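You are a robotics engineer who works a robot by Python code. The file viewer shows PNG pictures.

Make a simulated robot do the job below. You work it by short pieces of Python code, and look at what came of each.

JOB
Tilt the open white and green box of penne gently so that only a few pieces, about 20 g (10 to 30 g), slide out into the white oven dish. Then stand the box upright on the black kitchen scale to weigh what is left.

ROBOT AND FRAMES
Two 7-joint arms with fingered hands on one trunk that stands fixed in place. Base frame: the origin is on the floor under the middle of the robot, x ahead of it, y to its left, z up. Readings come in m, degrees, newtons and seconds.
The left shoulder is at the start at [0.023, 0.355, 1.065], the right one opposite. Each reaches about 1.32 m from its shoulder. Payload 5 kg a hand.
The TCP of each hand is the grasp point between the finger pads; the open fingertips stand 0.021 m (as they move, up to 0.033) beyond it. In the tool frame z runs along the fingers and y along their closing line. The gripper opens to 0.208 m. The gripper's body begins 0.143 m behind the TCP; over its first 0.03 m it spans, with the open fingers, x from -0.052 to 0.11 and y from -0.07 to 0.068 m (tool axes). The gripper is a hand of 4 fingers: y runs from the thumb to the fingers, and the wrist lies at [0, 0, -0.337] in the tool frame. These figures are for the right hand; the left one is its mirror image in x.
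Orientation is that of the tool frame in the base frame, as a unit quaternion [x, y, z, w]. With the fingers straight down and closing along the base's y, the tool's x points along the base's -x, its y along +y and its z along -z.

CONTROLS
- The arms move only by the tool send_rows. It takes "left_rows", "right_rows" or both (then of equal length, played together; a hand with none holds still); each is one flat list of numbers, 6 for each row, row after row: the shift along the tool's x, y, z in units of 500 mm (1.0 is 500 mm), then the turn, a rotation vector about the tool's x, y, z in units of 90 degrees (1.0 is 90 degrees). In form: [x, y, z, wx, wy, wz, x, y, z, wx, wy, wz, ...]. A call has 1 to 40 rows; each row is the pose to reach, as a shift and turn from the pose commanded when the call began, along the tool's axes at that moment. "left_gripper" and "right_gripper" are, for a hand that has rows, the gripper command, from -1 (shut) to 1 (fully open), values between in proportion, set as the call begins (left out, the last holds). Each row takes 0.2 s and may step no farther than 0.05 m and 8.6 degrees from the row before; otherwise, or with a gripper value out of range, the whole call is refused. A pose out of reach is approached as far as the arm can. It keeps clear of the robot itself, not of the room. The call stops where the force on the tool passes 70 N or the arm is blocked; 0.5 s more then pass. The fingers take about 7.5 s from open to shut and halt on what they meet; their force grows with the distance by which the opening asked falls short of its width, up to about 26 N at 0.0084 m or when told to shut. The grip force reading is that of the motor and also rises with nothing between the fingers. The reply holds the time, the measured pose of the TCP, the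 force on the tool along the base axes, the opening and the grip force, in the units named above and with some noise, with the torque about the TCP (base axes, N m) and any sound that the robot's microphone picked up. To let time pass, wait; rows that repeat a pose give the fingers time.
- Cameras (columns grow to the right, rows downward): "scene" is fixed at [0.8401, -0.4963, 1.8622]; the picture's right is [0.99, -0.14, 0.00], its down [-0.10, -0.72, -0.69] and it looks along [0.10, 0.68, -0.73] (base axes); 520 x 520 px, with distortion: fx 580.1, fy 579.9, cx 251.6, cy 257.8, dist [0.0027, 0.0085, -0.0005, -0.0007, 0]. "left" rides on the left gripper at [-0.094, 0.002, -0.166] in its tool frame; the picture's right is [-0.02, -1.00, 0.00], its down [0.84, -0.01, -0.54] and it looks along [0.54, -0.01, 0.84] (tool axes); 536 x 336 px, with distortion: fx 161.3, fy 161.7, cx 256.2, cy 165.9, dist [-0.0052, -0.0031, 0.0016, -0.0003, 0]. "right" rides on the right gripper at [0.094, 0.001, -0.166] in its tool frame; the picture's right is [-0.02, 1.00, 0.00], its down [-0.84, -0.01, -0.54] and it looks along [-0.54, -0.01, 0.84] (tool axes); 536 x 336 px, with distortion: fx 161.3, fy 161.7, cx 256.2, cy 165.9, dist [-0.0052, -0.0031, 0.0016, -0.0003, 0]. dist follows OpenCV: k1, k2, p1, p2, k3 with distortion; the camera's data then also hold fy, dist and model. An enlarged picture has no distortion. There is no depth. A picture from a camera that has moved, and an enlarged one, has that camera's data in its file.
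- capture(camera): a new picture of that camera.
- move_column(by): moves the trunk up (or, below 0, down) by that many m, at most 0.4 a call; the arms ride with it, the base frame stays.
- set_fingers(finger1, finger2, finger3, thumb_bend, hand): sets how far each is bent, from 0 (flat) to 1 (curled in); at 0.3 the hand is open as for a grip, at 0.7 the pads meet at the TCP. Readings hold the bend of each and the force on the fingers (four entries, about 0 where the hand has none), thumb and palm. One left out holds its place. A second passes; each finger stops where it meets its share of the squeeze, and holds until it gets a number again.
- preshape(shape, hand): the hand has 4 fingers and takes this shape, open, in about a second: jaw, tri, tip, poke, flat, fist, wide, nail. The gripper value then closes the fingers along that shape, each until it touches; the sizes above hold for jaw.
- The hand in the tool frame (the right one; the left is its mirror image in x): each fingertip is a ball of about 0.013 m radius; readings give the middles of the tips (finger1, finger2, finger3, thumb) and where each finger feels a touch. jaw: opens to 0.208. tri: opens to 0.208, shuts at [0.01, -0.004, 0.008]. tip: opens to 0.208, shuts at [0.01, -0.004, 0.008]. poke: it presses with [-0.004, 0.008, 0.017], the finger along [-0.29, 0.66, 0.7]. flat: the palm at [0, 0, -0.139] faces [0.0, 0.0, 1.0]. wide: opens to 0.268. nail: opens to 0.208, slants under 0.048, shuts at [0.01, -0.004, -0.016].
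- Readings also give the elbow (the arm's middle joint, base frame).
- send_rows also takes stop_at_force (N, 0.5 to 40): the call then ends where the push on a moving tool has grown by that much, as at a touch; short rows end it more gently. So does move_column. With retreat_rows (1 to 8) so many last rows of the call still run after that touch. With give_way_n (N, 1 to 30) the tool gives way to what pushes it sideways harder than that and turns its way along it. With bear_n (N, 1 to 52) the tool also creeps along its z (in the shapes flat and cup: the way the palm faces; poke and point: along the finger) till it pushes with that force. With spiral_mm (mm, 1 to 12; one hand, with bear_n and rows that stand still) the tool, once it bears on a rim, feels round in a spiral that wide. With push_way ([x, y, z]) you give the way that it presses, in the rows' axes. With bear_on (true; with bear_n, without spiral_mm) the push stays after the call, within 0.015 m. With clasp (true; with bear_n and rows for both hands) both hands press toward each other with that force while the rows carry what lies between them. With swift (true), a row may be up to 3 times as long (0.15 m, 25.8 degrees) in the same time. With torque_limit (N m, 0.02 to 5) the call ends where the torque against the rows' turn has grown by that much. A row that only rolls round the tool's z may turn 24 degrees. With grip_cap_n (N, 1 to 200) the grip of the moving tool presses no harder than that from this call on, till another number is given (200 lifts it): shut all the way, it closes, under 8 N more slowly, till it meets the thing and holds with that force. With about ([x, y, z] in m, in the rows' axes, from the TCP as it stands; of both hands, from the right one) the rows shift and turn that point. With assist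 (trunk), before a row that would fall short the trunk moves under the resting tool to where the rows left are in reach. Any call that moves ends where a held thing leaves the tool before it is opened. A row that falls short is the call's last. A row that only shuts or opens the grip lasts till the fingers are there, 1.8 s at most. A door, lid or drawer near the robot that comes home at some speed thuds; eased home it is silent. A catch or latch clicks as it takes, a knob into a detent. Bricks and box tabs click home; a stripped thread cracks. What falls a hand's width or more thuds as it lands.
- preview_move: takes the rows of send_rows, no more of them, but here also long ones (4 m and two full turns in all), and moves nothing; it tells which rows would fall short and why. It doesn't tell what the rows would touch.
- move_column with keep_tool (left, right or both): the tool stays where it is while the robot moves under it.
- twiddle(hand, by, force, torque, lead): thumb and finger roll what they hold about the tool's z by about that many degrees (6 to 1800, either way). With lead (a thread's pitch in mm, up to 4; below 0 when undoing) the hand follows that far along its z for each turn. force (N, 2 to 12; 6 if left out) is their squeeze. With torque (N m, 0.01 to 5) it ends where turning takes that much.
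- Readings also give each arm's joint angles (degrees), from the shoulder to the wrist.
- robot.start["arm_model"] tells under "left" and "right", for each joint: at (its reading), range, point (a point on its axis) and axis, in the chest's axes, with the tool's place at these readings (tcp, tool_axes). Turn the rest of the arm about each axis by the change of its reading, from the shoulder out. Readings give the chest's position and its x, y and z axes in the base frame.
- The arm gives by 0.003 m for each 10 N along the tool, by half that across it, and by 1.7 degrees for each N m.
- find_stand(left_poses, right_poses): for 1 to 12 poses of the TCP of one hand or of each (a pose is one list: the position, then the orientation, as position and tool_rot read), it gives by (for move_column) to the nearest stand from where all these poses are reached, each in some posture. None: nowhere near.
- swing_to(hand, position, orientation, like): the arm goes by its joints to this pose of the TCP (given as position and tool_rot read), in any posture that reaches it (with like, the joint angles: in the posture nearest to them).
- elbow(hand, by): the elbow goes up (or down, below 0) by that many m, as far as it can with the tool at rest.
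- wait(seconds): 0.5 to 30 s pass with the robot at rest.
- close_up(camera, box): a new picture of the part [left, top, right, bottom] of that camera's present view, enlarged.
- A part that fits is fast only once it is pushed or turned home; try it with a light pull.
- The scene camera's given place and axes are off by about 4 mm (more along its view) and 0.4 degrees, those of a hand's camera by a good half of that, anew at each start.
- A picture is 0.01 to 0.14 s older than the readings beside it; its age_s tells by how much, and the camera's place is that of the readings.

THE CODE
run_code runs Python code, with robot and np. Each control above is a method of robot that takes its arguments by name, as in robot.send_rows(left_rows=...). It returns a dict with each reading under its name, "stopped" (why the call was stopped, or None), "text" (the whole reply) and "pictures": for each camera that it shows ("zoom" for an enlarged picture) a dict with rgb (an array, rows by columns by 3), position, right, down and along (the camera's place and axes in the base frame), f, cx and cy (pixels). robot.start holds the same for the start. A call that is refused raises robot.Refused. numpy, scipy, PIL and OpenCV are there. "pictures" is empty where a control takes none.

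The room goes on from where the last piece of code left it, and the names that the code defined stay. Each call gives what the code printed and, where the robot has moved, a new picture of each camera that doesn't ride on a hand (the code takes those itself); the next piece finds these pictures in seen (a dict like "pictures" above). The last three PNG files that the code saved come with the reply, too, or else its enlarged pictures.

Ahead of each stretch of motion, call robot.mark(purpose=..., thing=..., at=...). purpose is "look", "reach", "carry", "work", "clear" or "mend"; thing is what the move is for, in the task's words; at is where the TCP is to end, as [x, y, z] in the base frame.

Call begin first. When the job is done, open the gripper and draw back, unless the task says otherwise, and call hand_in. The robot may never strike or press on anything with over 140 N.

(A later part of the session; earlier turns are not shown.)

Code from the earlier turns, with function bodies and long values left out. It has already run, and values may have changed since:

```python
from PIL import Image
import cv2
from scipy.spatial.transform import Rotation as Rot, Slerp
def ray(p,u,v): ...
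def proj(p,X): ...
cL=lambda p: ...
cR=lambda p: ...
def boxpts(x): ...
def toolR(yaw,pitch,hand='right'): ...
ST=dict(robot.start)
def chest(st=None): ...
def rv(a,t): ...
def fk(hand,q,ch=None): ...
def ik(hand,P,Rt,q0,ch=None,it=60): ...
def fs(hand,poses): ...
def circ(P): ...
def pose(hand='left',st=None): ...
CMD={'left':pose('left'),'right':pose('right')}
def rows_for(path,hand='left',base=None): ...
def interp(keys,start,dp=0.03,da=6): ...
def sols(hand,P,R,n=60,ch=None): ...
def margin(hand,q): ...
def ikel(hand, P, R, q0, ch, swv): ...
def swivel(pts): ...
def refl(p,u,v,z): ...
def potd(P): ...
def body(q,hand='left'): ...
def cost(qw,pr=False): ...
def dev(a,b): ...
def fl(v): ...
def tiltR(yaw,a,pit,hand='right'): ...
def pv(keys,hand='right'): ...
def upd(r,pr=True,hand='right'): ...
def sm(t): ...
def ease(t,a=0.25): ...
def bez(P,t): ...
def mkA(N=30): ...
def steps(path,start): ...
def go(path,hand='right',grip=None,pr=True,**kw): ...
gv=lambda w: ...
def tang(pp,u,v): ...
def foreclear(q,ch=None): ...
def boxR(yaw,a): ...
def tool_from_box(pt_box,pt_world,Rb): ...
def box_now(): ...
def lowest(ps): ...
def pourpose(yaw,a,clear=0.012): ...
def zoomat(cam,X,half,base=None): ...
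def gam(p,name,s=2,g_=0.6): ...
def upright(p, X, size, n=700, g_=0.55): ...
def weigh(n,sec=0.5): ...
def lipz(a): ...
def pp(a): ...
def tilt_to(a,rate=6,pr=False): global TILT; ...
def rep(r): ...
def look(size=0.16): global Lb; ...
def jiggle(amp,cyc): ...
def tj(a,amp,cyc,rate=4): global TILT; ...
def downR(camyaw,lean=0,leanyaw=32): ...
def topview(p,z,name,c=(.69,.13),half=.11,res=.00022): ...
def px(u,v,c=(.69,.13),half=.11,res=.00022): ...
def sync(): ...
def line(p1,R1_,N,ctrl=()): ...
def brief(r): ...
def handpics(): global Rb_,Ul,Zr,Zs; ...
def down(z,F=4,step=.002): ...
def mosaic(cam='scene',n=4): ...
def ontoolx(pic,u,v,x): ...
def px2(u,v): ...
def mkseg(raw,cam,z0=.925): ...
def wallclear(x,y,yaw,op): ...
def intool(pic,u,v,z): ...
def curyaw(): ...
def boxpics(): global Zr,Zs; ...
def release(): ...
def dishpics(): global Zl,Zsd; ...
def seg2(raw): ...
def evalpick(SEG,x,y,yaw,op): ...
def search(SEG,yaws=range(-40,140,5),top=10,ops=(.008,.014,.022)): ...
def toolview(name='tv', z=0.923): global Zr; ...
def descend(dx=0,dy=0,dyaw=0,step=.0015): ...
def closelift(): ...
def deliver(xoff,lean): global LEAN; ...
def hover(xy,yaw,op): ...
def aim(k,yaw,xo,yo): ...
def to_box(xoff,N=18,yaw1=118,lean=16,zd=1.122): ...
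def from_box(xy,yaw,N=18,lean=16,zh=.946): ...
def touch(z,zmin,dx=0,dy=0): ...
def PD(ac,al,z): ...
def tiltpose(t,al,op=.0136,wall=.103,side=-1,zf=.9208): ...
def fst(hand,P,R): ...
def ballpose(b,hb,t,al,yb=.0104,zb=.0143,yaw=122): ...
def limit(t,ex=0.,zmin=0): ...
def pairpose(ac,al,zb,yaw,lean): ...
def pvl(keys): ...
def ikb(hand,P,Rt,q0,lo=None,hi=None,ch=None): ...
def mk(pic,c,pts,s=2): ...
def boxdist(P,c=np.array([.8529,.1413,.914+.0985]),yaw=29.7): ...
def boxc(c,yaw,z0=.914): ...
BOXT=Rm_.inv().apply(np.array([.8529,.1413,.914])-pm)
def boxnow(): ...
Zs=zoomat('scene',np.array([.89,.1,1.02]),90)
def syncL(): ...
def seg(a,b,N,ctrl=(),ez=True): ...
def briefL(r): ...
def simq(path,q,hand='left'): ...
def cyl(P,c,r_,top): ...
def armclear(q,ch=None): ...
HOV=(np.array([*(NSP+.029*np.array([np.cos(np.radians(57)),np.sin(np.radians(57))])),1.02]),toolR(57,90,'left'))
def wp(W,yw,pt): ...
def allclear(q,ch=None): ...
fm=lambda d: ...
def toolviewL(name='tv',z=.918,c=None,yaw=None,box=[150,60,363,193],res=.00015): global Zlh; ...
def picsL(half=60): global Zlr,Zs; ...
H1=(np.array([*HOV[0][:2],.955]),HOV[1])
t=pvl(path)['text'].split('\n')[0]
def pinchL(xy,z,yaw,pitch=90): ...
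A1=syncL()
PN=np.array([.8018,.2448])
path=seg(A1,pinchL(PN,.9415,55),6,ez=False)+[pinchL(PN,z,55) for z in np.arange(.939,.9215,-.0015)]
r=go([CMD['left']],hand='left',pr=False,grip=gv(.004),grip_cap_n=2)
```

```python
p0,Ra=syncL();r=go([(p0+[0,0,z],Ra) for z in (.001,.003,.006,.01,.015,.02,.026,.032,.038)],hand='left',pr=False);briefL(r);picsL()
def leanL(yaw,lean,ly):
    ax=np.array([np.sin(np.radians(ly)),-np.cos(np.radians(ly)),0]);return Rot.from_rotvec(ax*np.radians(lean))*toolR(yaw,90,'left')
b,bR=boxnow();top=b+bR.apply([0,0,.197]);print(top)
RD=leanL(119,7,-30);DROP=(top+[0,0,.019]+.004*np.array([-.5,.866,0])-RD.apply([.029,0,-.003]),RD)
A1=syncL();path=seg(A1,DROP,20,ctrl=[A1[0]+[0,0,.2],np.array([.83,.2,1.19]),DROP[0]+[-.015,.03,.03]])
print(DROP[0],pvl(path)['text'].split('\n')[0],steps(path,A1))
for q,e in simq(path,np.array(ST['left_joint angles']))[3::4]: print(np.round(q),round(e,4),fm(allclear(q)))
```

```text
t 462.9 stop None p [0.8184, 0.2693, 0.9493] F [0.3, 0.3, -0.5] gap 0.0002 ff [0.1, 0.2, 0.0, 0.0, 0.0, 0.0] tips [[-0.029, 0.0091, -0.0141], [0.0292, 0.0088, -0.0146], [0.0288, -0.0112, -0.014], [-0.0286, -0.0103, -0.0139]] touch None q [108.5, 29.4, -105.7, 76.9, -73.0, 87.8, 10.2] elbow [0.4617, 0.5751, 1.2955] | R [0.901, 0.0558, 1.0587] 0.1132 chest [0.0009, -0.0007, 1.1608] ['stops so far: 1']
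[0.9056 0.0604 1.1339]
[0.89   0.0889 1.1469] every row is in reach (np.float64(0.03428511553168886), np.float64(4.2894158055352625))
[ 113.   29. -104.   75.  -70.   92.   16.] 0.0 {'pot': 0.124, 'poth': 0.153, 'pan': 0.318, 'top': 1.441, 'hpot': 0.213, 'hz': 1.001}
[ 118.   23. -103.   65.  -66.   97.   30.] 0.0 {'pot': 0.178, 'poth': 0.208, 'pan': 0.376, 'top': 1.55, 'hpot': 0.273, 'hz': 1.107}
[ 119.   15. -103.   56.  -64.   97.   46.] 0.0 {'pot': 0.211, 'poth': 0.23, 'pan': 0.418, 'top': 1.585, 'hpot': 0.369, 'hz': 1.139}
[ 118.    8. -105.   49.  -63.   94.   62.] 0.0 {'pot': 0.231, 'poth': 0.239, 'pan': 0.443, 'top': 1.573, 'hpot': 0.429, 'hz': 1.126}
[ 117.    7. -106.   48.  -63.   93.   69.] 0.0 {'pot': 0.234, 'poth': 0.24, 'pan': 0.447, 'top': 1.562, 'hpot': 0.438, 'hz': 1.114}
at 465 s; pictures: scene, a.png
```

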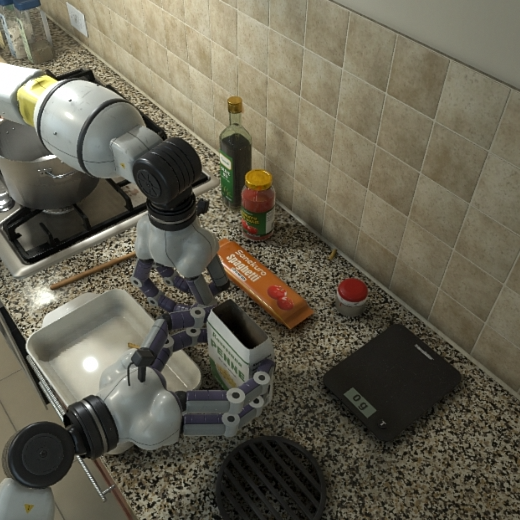

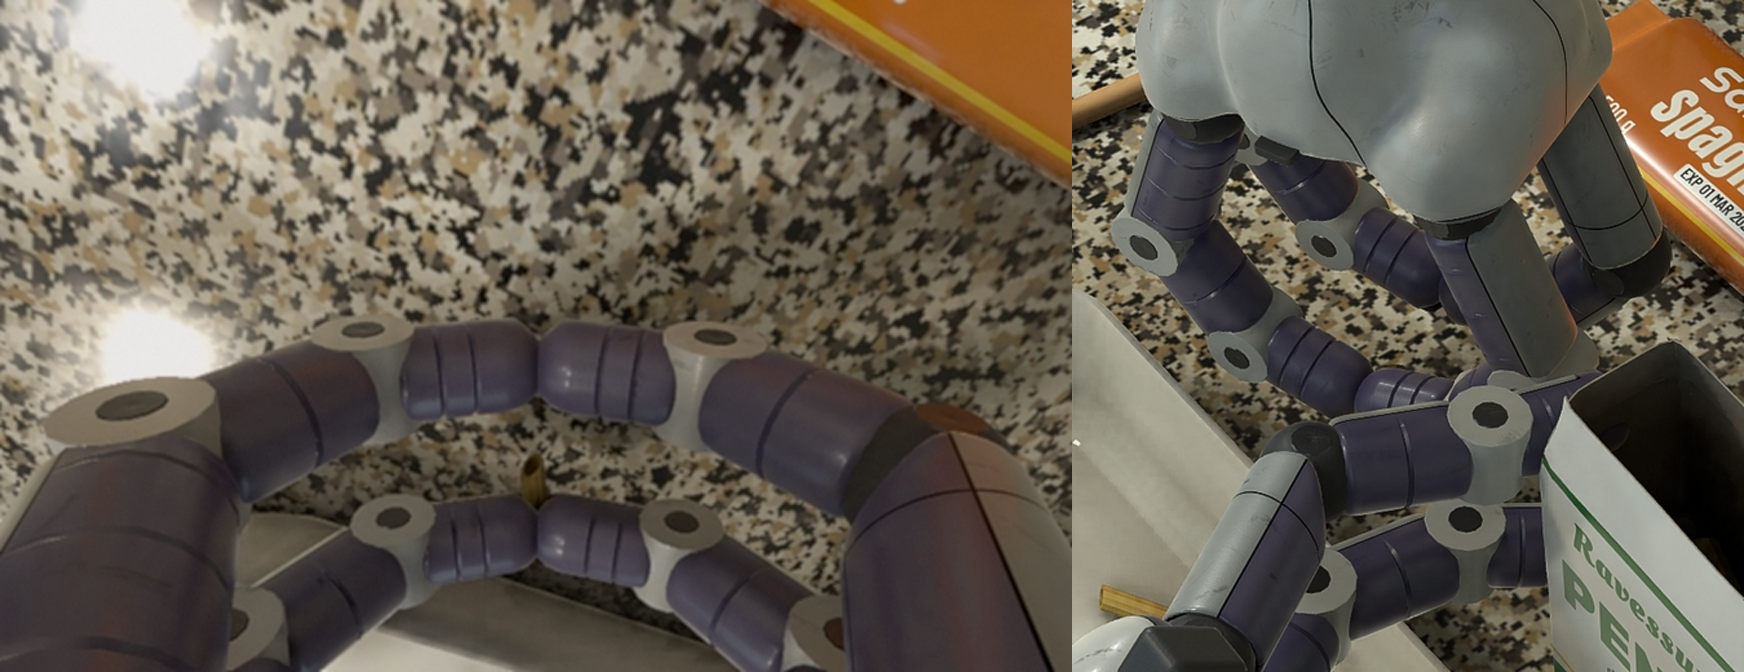

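```python
path=seg(A1,DROP,20,ctrl=[A1[0]+[0,0,.19],np.array([.825,.2,1.18]),DROP[0]+[-.015,.03,.02]])
NP_=np.array([[sx*x_,sy*y_,z_] for sx in(-1,1) for sy in(-1,1) for x_,y_,z_ in((.05,0,.002),(.043,.05,-.009),(.043,.07,-.03),(.045,.09,-.06),(.056,.08,-.14))])
print([round(boxdist(P+R_.apply(NP_),b+[0,0,.0985]).min(),3) for P,R_ in path])
robot.mark(purpose='mend',thing='penne on the counter',at=fl(DROP[0]))
r=go(path,hand='left',pr=False);briefL(r);picsL(50);toolviewL(z=1.134,res=.0002)
print(pose('left')[0]+pose('left')[1].apply([.029,0,-.003]),boxnow()[0]+boxnow()[1].apply([0,0,.197]))
```

```text
[np.float64(0.066), np.float64(0.066), np.float64(0.065), np.float64(0.064), np.float64(0.06), np.float64(0.056), np.float64(0.058), np.float64(0.054), np.float64(0.047), np.float64(0.041), np.float64(0.038), np.float64(0.029), np.float64(0.029), np.float64(0.029), np.float64(0.026), np.float64(0.023), np.float64(0.02), np.float64(0.018), np.float64(0.017), np.float64(0.016)]
t 469.7 stop None p [0.8933, 0.0891, 1.1456] F [0.8, -1.0, 0.3] gap 0.0002 ff [0.0, 0.0, 0.0, 0.1, 0.0, 0.0] tips [[-0.029, 0.0091, -0.0141], [0.0292, 0.0088, -0.0146], [0.0288, -0.0112, -0.014], [-0.0286, -0.0103, -0.0139]] touch None q [117.4, 5.9, -106.2, 46.3, -62.8, 93.1, 67.8] elbow [0.4799, 0.3716, 1.3855] | R [0.901, 0.0557, 1.0587] 0.1132 chest [0.0009, -0.0007, 1.1605] ['stops so far: 1']
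[0.907  0.064  1.1515] [0.9056 0.0603 1.1339]
at 472 s; pictures: scene, a.png, tv.png
```

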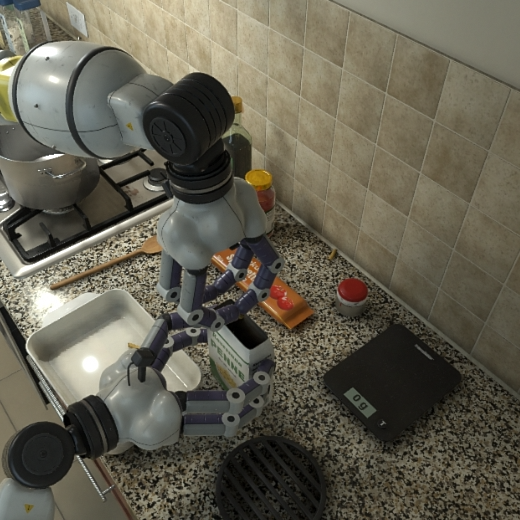

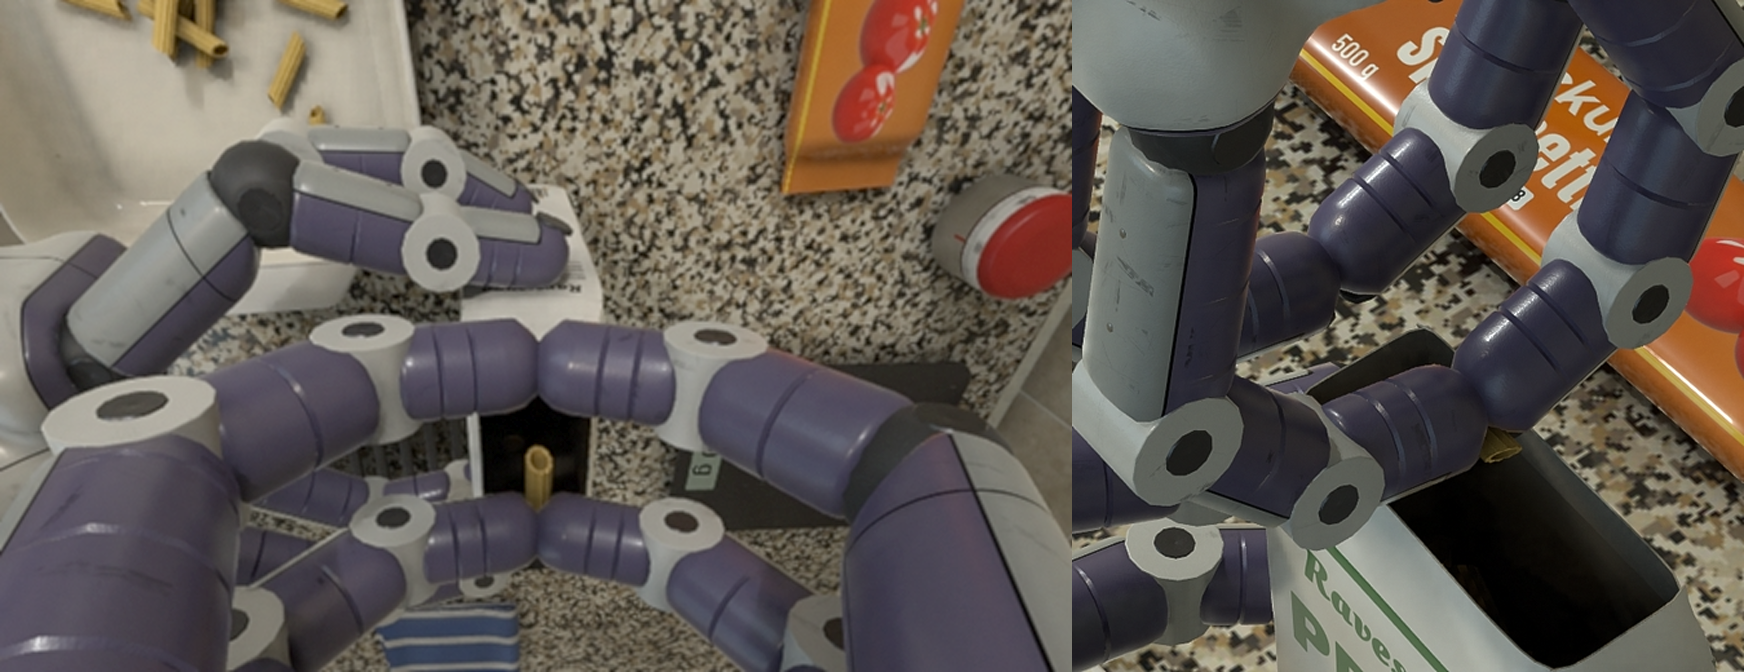

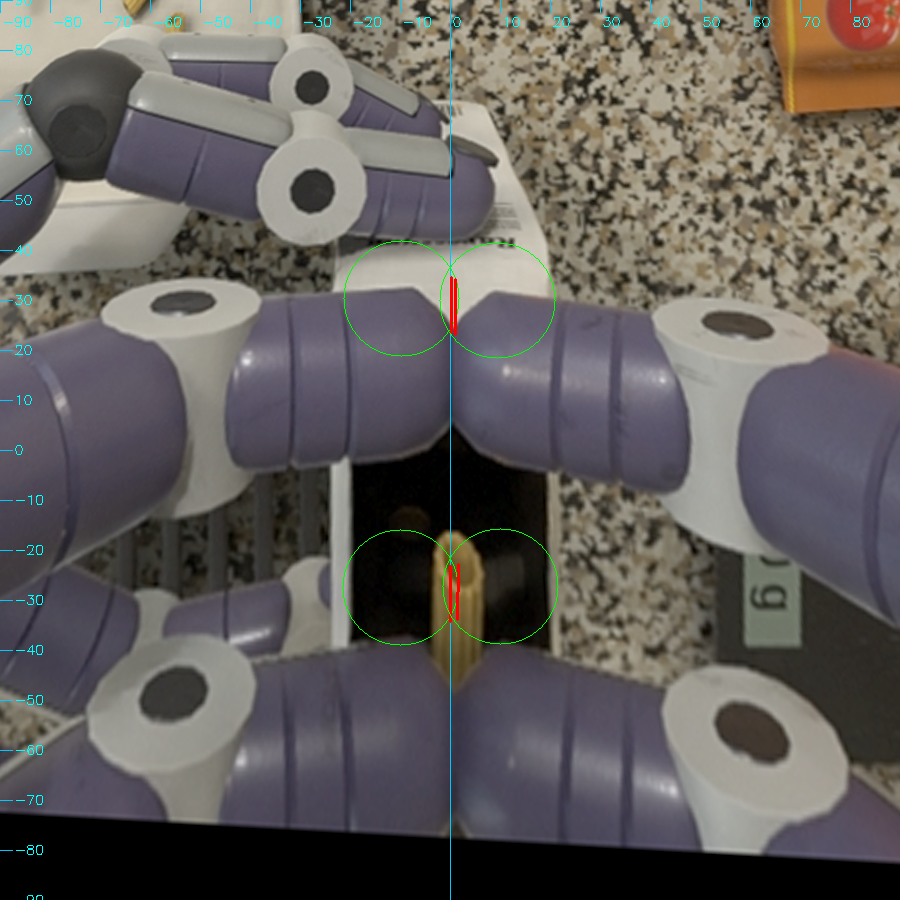

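```python
syncL();r=go([CMD['left']]*2,hand='left',pr=False,grip=gv(.016),grip_cap_n=200);briefL(r);picsL(50)
Lw=robot.capture(camera='left')['pictures']['left'];gam(Lw,'b',2,.9)
Zw1=zoomat('scene',np.array([1.08,.35,.92]),75);topview(Zw1,.914,'c',c=(1.08,.36),half=.17,res=.00034)
```

```text
t 476.1 stop None p [0.8932, 0.0892, 1.1456] F [0.29, 0.16, 0.11] gap 0.0148 ff [0.0, 0.0, 0.0, 0.1, 0.1, 0.0] tips [[-0.0301, 0.0194, -0.0149], [0.029, 0.0212, -0.0148], [0.029, -0.0206, -0.0152], [-0.0282, -0.0206, -0.0158]] touch None q [117.4, 5.9, -106.1, 46.4, -62.8, 93.0, 67.8] elbow [0.4792, 0.3715, 1.3846] | R [0.9009, 0.0558, 1.0588] 0.1132 chest [0.0008, -0.0007, 1.1605] ['stops so far: 1']
at 476 s; pictures: scene, a.png, b.png, c.png
```

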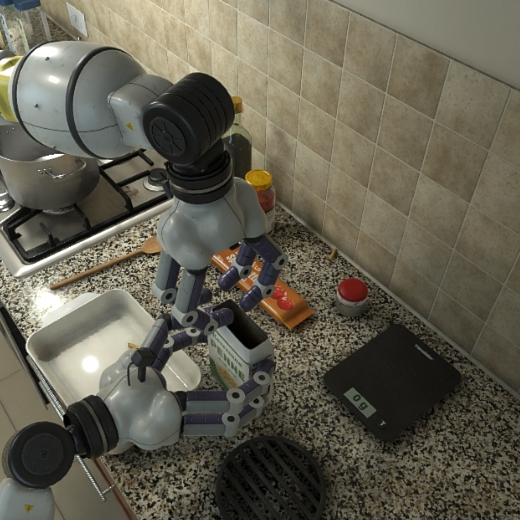

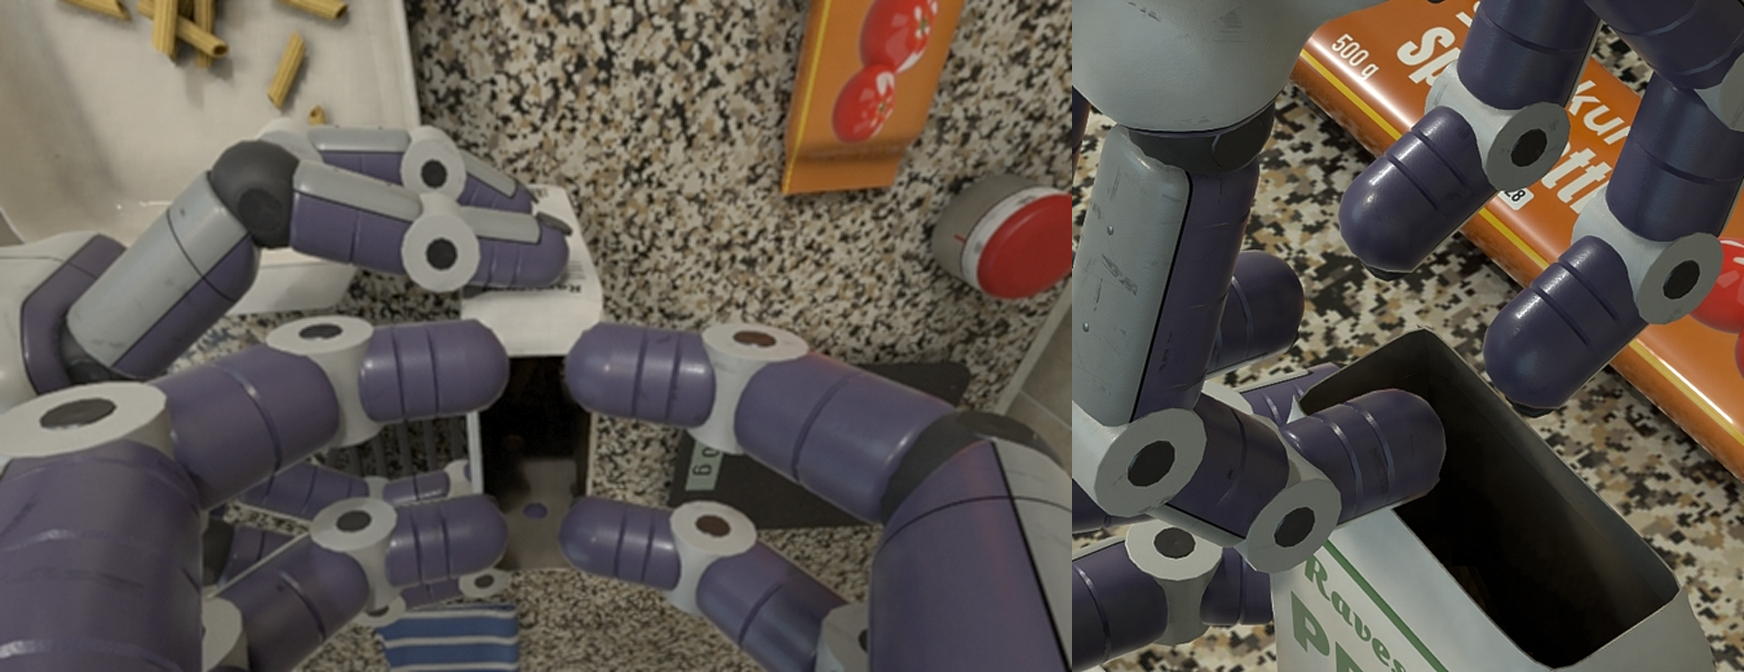

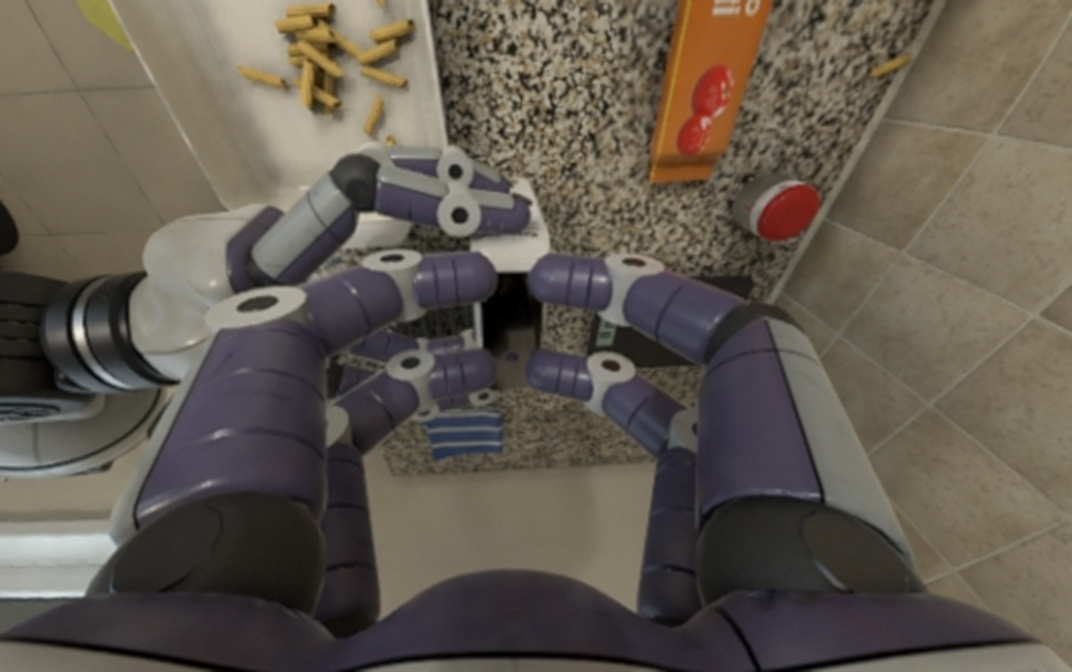

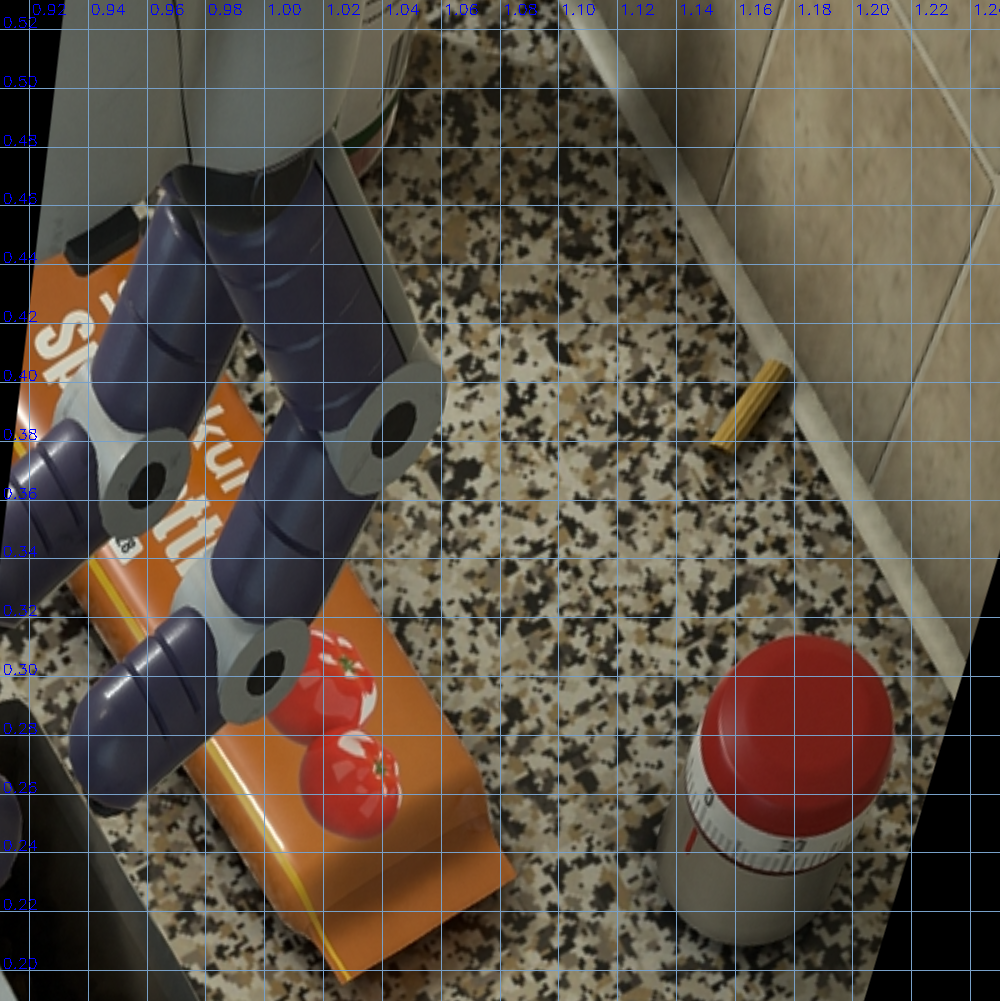

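```python
Lc=cL(Lw);p,R_=pose('left')
def ontx(u,v,x):
    o,d=ray(Lc,u/2,v/2);o=R_.inv().apply(o-p);d=R_.inv().apply(d);return np.round(o+d*(x-o[0])/d[0],4)
for nm,(u,v,x) in {'dipL':(393,258,-.0435),'pipL':(257,304,-.045),'pipL out':(205,322,-.045),'prox out':(110,550,-.04),'dipR':(635,262,-.0435),'knR':(795,322,-.035),'proxR':(912,560,-.04)}.items(): print(nm,ontx(u,v,x))
Zq=cL(robot.close_up(camera='left',box=[340,0,536,123])['pictures']['zoom']);topview(Zq,.918,'b',c=(1.14,.33),half=.12,res=.00024)
topview(Zq,.914,'c',c=(1.14,.33),half=.12,res=.00024)
```

```text
dipL [-0.0435  0.052  -0.0333]
pipL [-0.045   0.0793 -0.0783]
pipL out [-0.045   0.0867 -0.089 ]
prox out [-0.04    0.0594 -0.1441]
dipR [-0.0435 -0.0508 -0.0347]
knR [-0.035  -0.0985 -0.0687]
proxR [-0.04   -0.0571 -0.1448]
at 476 s; pictures: b.png, c.png
```

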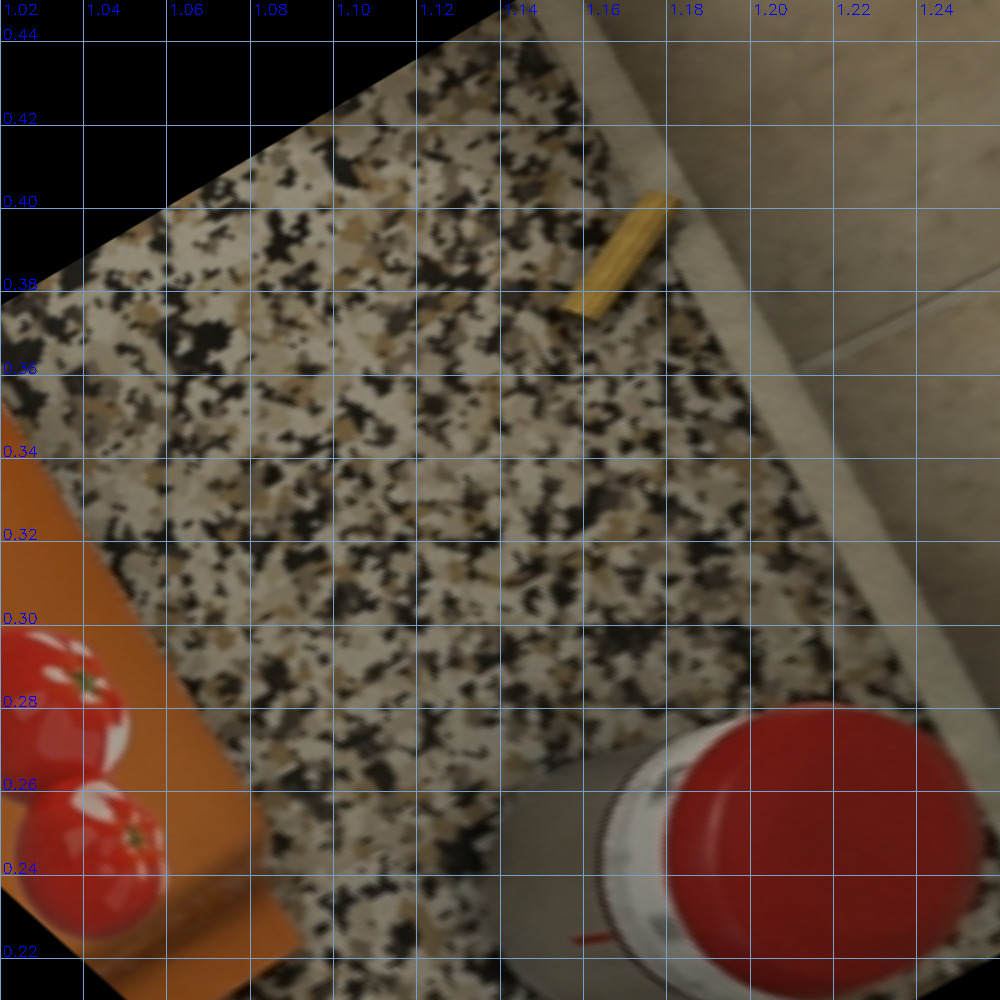

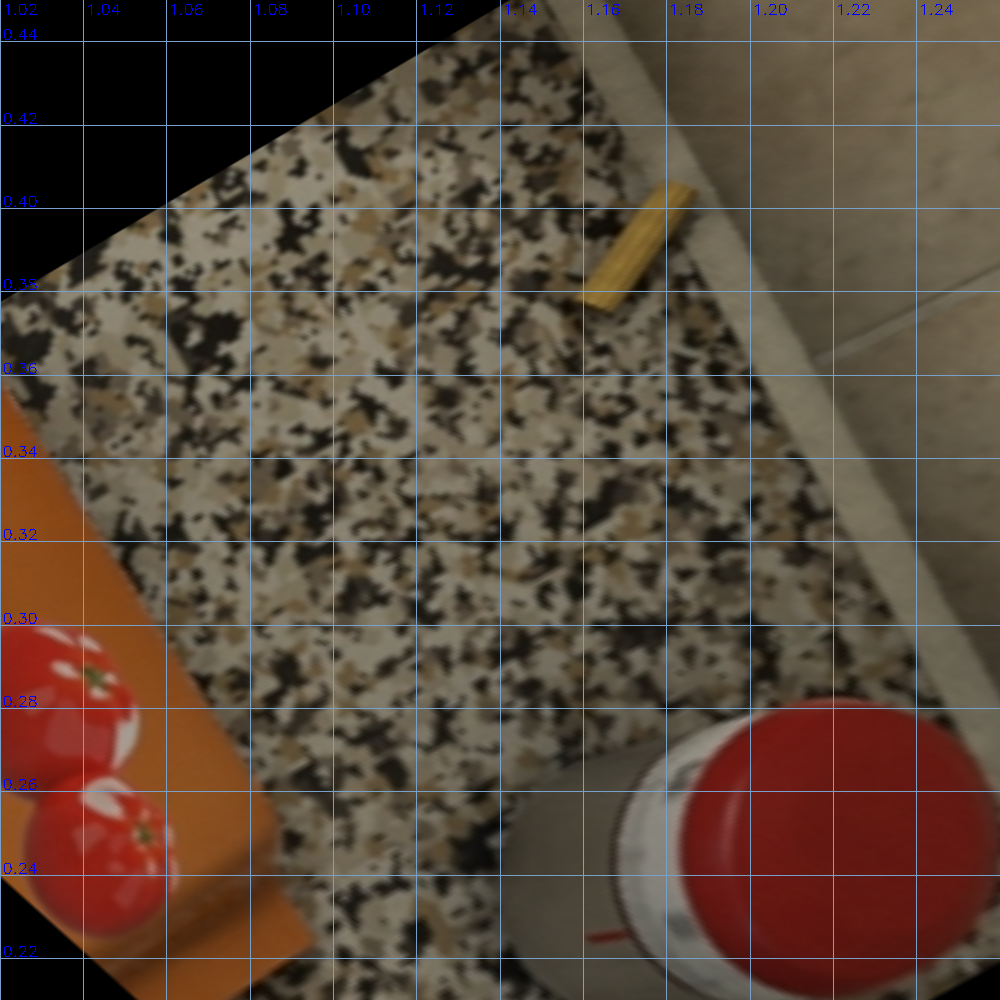

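```python
nW=np.array([.85,.527]);nW/=np.linalg.norm(nW);tW=np.array([-nW[1],nW[0]]);WALL=1.2165;TIM=np.array([1.1685,.2395])
def handspheres(op=.015):
    d=(op-.015)/2 if op>.002 else -.01;S=[]
    for sx in(-1,1):
        for sy in(-1,1):
            J=np.array([(.0205+d,-.0155,.0118),(.0565+d,-.022,.012),(.088+d*.8,-.068,.015),(.042,-.145,.02)])
            for a,b_ in zip(J[:-1],J[1:]):
                for u in np.linspace(0,1,6): y_,z_,r_=a+(b_-a)*u;S.append((sx*.029,sy*y_,z_,r_))
            for z_ in(-.165,-.19): S.append((sx*.029,sy*.04,z_,.028))
    S+=[(0,0,-.22,.05),(0,0,-.26,.045),(0,0,-.337,.082),(-.094,0,-.175,.025)]
    return np.array(S)
def handclear(P,R_,op=.015,PR=None):
    S=handspheres(op);Q=P+R_.apply(S[:,:3]);r_=S[:,3]
    d=np.abs(Rot.from_euler('z',-33.5,degrees=True).apply(Q-[.972,.33,.914]))-[.04,.15,.026]
    o=dict(timer=(cyl(Q,TIM,.0305,.978)-r_).min(),jar=(cyl(Q,[1.008,.489],.041,1.085)-r_).min(),oil=(cyl(Q,[.96,.6],.04,1.22)-r_).min(),wall=(WALL-Q[:,:2]@nW-r_).min(),floor=(Q[:,2]-r_-.9135).min(),pack=(np.linalg.norm(np.maximum(d,0),axis=1)-r_).min())
    pr,Rr_=pose('right');pr=pr if PR is None else PR
    o['box']=(boxdist(Q,pr+Rr_.apply(BOXT)+[0,0,.0985])-r_).min()
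    RH=pr+Rr_.apply(np.array([(sx*.029,sy*y_,z_) for sx in(-1,1) for sy in(-1,1) for y_,z_ in((.07,.008),(.085,-.03),(.095,-.075),(.07,-.11),(.045,-.16))]+[(.094,0,-.17)]))
    o['rh']=(np.linalg.norm(Q[:,None]-RH,axis=2).min(1)-r_-.02).min()
    return o
def WL(d,t,z,yaw,pitch): return pinchL((WALL-d)*nW+t*tW,z,yaw,pitch)
PH2=CMD['right'][0]+[.095,-.035,.005]
for nm,ps_ in {'first':WL(.0405,-.2845,.926,22,21),'final':WL(.036,-.272,.926,31.8,21)}.items():
    print(nm,np.round(ps_[0],3),fm(handclear(*ps_,PR=PH2)))
A1=syncL();H2=WL(.055,-.278,.975,22,23);N=24
pathL=seg(A1,H2,N,ctrl=[A1[0]+[0,.08,.05],H2[0]+[-.05,-.02,.12]]);pathR=[CMD['right']]*8+seg(CMD['right'],(PH2,CMD['right'][1]),12);pathR+=[pathR[-1]]*(N-len(pathR))
print(steps(pathL,A1),robot.preview_move(left_rows=rows_for(pathL,'left'),right_rows=rows_for(pathR,'right'))['text'].split('\n')[0])
QS=simq(pathL+[WL(.0405,-.2845,.926,22,21),WL(.036,-.272,.926,31.8,21)],np.array(ST['left_joint angles']))
for i in range(1,N,2): print(i,np.round(pathL[i][0],2),fm(handclear(*pathL[i],PR=pathR[i][0])))
for q,e in QS[1::3]: print(np.round(q),np.round(fk('left',q)[2][3],2),fm(allclear(q)))
```

```text
first [1.172 0.387 0.948] {'timer': 0.004, 'jar': 0.023, 'oil': 0.139, 'wall': 0.004, 'floor': 0.001, 'pack': 0.012, 'box': 0.131, 'rh': 0.095}
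final [1.168 0.404 0.948] {'timer': 0.008, 'jar': 0.015, 'oil': 0.133, 'wall': 0.003, 'floor': 0.001, 'pack': 0.012, 'box': 0.094, 'rh': 0.06}
(np.float64(0.030340773661474724), np.float64(6.327719101690024)) every row is in reach
1 [0.89 0.09 1.15] {'timer': 0.287, 'jar': 0.305, 'oil': 0.382, 'wall': 0.308, 'floor': 0.234, 'pack': 0.24, 'box': 0.013, 'rh': 0.036}
3 [0.9  0.11 1.15] {'timer': 0.287, 'jar': 0.303, 'oil': 0.376, 'wall': 0.3, 'floor': 0.241, 'pack': 0.246, 'box': 0.02, 'rh': 0.041}
5 [0.91 0.14 1.16] {'timer': 0.281, 'jar': 0.286, 'oil': 0.362, 'wall': 0.281, 'floor': 0.242, 'pack': 0.248, 'box': 0.02, 'rh': 0.048}
7 [0.93 0.18 1.16] {'timer': 0.261, 'jar': 0.26, 'oil': 0.339, 'wall': 0.251, 'floor': 0.232, 'pack': 0.234, 'box': 0.018, 'rh': 0.04}
9 [0.97 0.22 1.15] {'timer': 0.23, 'jar': 0.217, 'oil': 0.305, 'wall': 0.217, 'floor': 0.216, 'pack': 0.205, 'box': 0.057, 'rh': 0.06}
11 [1.01 0.26 1.13] {'timer': 0.191, 'jar': 0.162, 'oil': 0.254, 'wall': 0.175, 'floor': 0.194, 'pack': 0.171, 'box': 0.096, 'rh': 0.1}
13 [1.05 0.3  1.11] {'timer': 0.149, 'jar': 0.105, 'oil': 0.209, 'wall': 0.131, 'floor': 0.168, 'pack': 0.141, 'box': 0.096, 'rh': 0.116}
15 [1.09 0.33 1.08] {'timer': 0.108, 'jar': 0.062, 'oil': 0.167, 'wall': 0.092, 'floor': 0.138, 'pack': 0.112, 'box': 0.093, 'rh': 0.105}
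17 [1.12 0.36 1.05] {'timer': 0.069, 'jar': 0.023, 'oil': 0.142, 'wall': 0.058, 'floor': 0.105, 'pack': 0.096, 'box': 0.107, 'rh': 0.091}
19 [1.14 0.38 1.02] {'timer': 0.041, 'jar': 0.016, 'oil': 0.135, 'wall': 0.033, 'floor': 0.076, 'pack': 0.085, 'box': 0.118, 'rh': 0.088}
21 [1.15 0.38 1.  ] {'timer': 0.023, 'jar': 0.013, 'oil': 0.133, 'wall': 0.02, 'floor': 0.056, 'pack': 0.066, 'box': 0.131, 'rh': 0.094}
23 [1.16 0.39 1.  ] {'timer': 0.019, 'jar': 0.013, 'oil': 0.132, 'wall': 0.017, 'floor': 0.05, 'pack': 0.057, 'box': 0.136, 'rh': 0.097}
[ 118.    6. -106.   47.  -64.   93.   66.] [0.48 0.37 1.39] {'pot': 0.238, 'poth': 0.243, 'pan': 0.45, 'top': 1.563, 'hpot': 0.439, 'hz': 1.115}
[ 119.    5. -109.   47.  -68.   95.   58.] [0.47 0.37 1.4 ] {'pot': 0.248, 'poth': 0.255, 'pan': 0.455, 'top': 1.57, 'hpot': 0.442, 'hz': 1.12}
[ 120.    5. -113.   49.  -75.   93.   43.] [0.47 0.37 1.4 ] {'pot': 0.251, 'poth': 0.26, 'pan': 0.456, 'top': 1.555, 'hpot': 0.392, 'hz': 1.103}
[ 120.    7. -118.   53.  -85.   87.   30.] [0.47 0.39 1.4 ] {'pot': 0.239, 'poth': 0.248, 'pan': 0.447, 'top': 1.509, 'hpot': 0.351, 'hz': 1.074}
[ 119.   10. -123.   59.  -95.   76.   20.] [0.48 0.42 1.38] {'pot': 0.216, 'poth': 0.226, 'pan': 0.431, 'top': 1.464, 'hpot': 0.343, 'hz': 1.038}
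[ 116.   13. -130.   64. -108.   64.   15.] [0.48 0.45 1.36] {'pot': 0.186, 'poth': 0.184, 'pan': 0.409, 'top': 1.442, 'hpot': 0.364, 'hz': 0.998}
[ 114.   15. -137.   67. -123.   53.   15.] [0.49 0.47 1.34] {'pot': 0.153, 'poth': 0.134, 'pan': 0.389, 'top': 1.416, 'hpot': 0.36, 'hz': 0.96}
[ 112.   16. -140.   68. -131.   49.   17.] [0.49 0.47 1.32] {'pot': 0.132, 'poth': 0.108, 'pan': 0.379, 'top': 1.402, 'hpot': 0.35, 'hz': 0.942}
[ 105.   11. -140.   58. -130.   56.   20.] [0.52 0.43 1.27] {'pot': 0.121, 'poth': 0.091, 'pan': 0.39, 'top': 1.346, 'hpot': 0.375, 'hz': 0.893}
at 476 s; pictures: scene
```

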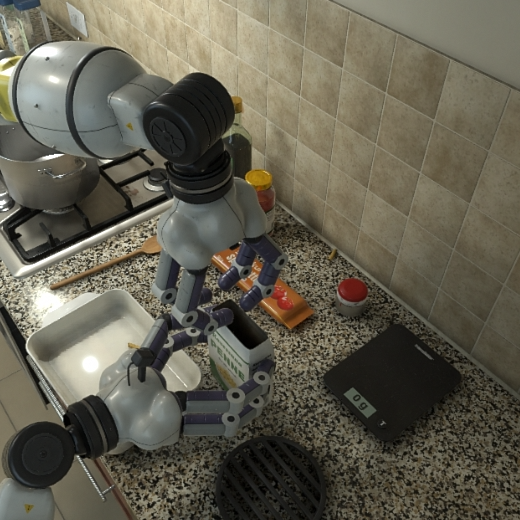

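```python
def go2(pL,pR,**kw):
    r=robot.send_rows(left_rows=rows_for(pL,'left'),right_rows=rows_for(pR,'right'),**kw);upd(r,False)
    for hd_,pp_ in(('left',pL),('right',pR)): CMD[hd_]=(np.array(pp_[-1][0]),pp_[-1][1]) if r['stopped'] is None else pose(hd_)
    return r
H2=WL(.056,-.288,.98,24,23);N=26
pathL=seg(A1,H2,N,ctrl=[A1[0]+[0,.08,.055],H2[0]+[-.04,-.055,.12]]);pathR=[CMD['right']]*9+seg(CMD['right'],(PH2,CMD['right'][1]),12);pathR+=[pathR[-1]]*(N-len(pathR))
CC_=[handclear(*pathL[i],PR=pathR[i][0]) for i in range(N)];mn={k:min(c[k] for c in CC_) for k in CC_[0]};print(fm(mn));assert min(mn.values())>.01
t=robot.preview_move(left_rows=rows_for(pathL,'left'),right_rows=rows_for(pathR,'right'))['text'].split('\n')[0];print(t);assert t.startswith('every')
robot.mark(purpose='mend',thing='penne on the counter',at=[1.17,.39,.948])
r=go2(pathL,pathR);briefL(r);print(r['right_elbow'],r['right_joint angles'],fm(allclear(np.array(r['left_joint angles']))),fm(handclear(*pose('left'))))
Lw=robot.capture(camera='left')['pictures']['left'];gam(Lw,'b',2,.9);picsL(75);toolviewL(box=[170,130,343,238],res=.0002)
```

```text
{'timer': 0.012, 'jar': 0.023, 'oil': 0.143, 'wall': 0.019, 'floor': 0.055, 'pack': 0.062, 'box': 0.01, 'rh': 0.035}
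Traceback (most recent call last):
  File "code132", line 7, in <module>
    CC_=[handclear(*pathL[i],PR=pathR[i][0]) for i in range(N)];mn={k:min(c[k] for c in CC_) for k in CC_[0]};print(fm(mn));assert min(mn.values())>.01
                                                                                                                                   ^^^^^^^^^^^^^^^^^^^^
AssertionError
at 476 s; pictures: none, as the robot has not moved
```

```python
pathL=seg(A1,H2,N,ctrl=[A1[0]+[-.005,.11,.07],H2[0]+[-.04,-.05,.12]])
CC_=[handclear(*pathL[i],PR=pathR[i][0]) for i in range(N)];mn={k:min(c[k] for c in CC_[2:]) for k in CC_[0]};print(fm(mn),[round(c['box'],3) for c in CC_[:12]]);assert min(mn.values())>.01
t=robot.preview_move(left_rows=rows_for(pathL,'left'),right_rows=rows_for(pathR,'right'))['text'].split('\n')[0];print(t);assert t.startswith('every')
robot.mark(purpose='mend',thing='penne on the counter',at=[1.17,.39,.948])
r=go2(pathL,pathR);briefL(r);print(r['right_elbow'],r['right_joint angles'],fm(allclear(np.array(r['left_joint angles']))),fm(handclear(*pose('left'))))
Lw=robot.capture(camera='left')['pictures']['left'];gam(Lw,'b',2,.9);picsL(75);toolviewL(box=[170,130,343,238],res=.0002)
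```

```text
{'timer': 0.012, 'jar': 0.023, 'oil': 0.143, 'wall': 0.019, 'floor': 0.055, 'pack': 0.062, 'box': 0.019, 'rh': 0.04} [np.float64(0.01), np.float64(0.014), np.float64(0.019), np.float64(0.023), np.float64(0.026), np.float64(0.027), np.float64(0.027), np.float64(0.027), np.float64(0.032), np.float64(0.045), np.float64(0.063), np.float64(0.084)]
every row is in reach
t 481.8 stop None p [1.1577, 0.3784, 1.0002] F [0.6, -0.5, -0.8] gap 0.0148 ff [0.0, 0.0, 0.0, 0.1, 0.1, 0.0] tips [[-0.0301, 0.0194, -0.0149], [0.029, 0.0212, -0.0148], [0.029, -0.0206, -0.0152], [-0.0282, -0.0206, -0.0158]] touch None q [107.3, 18.6, -128.1, 66.3, -136.0, 55.9, 10.3] elbow [0.4962, 0.4907, 1.2846] | R [0.9957, 0.0218, 1.0636] 0.1132 chest [0.0009, -0.0, 1.159] ['stops so far: 1']
[0.4706, -0.5351, 1.0004] [69.0, 24.5, -65.2, 94.7, 17.8, -42.2, 141.7] {'pot': 0.096, 'poth': 0.08, 'pan': 0.351, 'top': 1.362, 'hpot': 0.36, 'hz': 0.943} {'timer': 0.014, 'jar': 0.02, 'oil': 0.141, 'wall': 0.022, 'floor': 0.054, 'pack': 0.061, 'box': 0.116, 'rh': 0.078}
at 482 s; pictures: scene, b.png, a.png, tv.png
```

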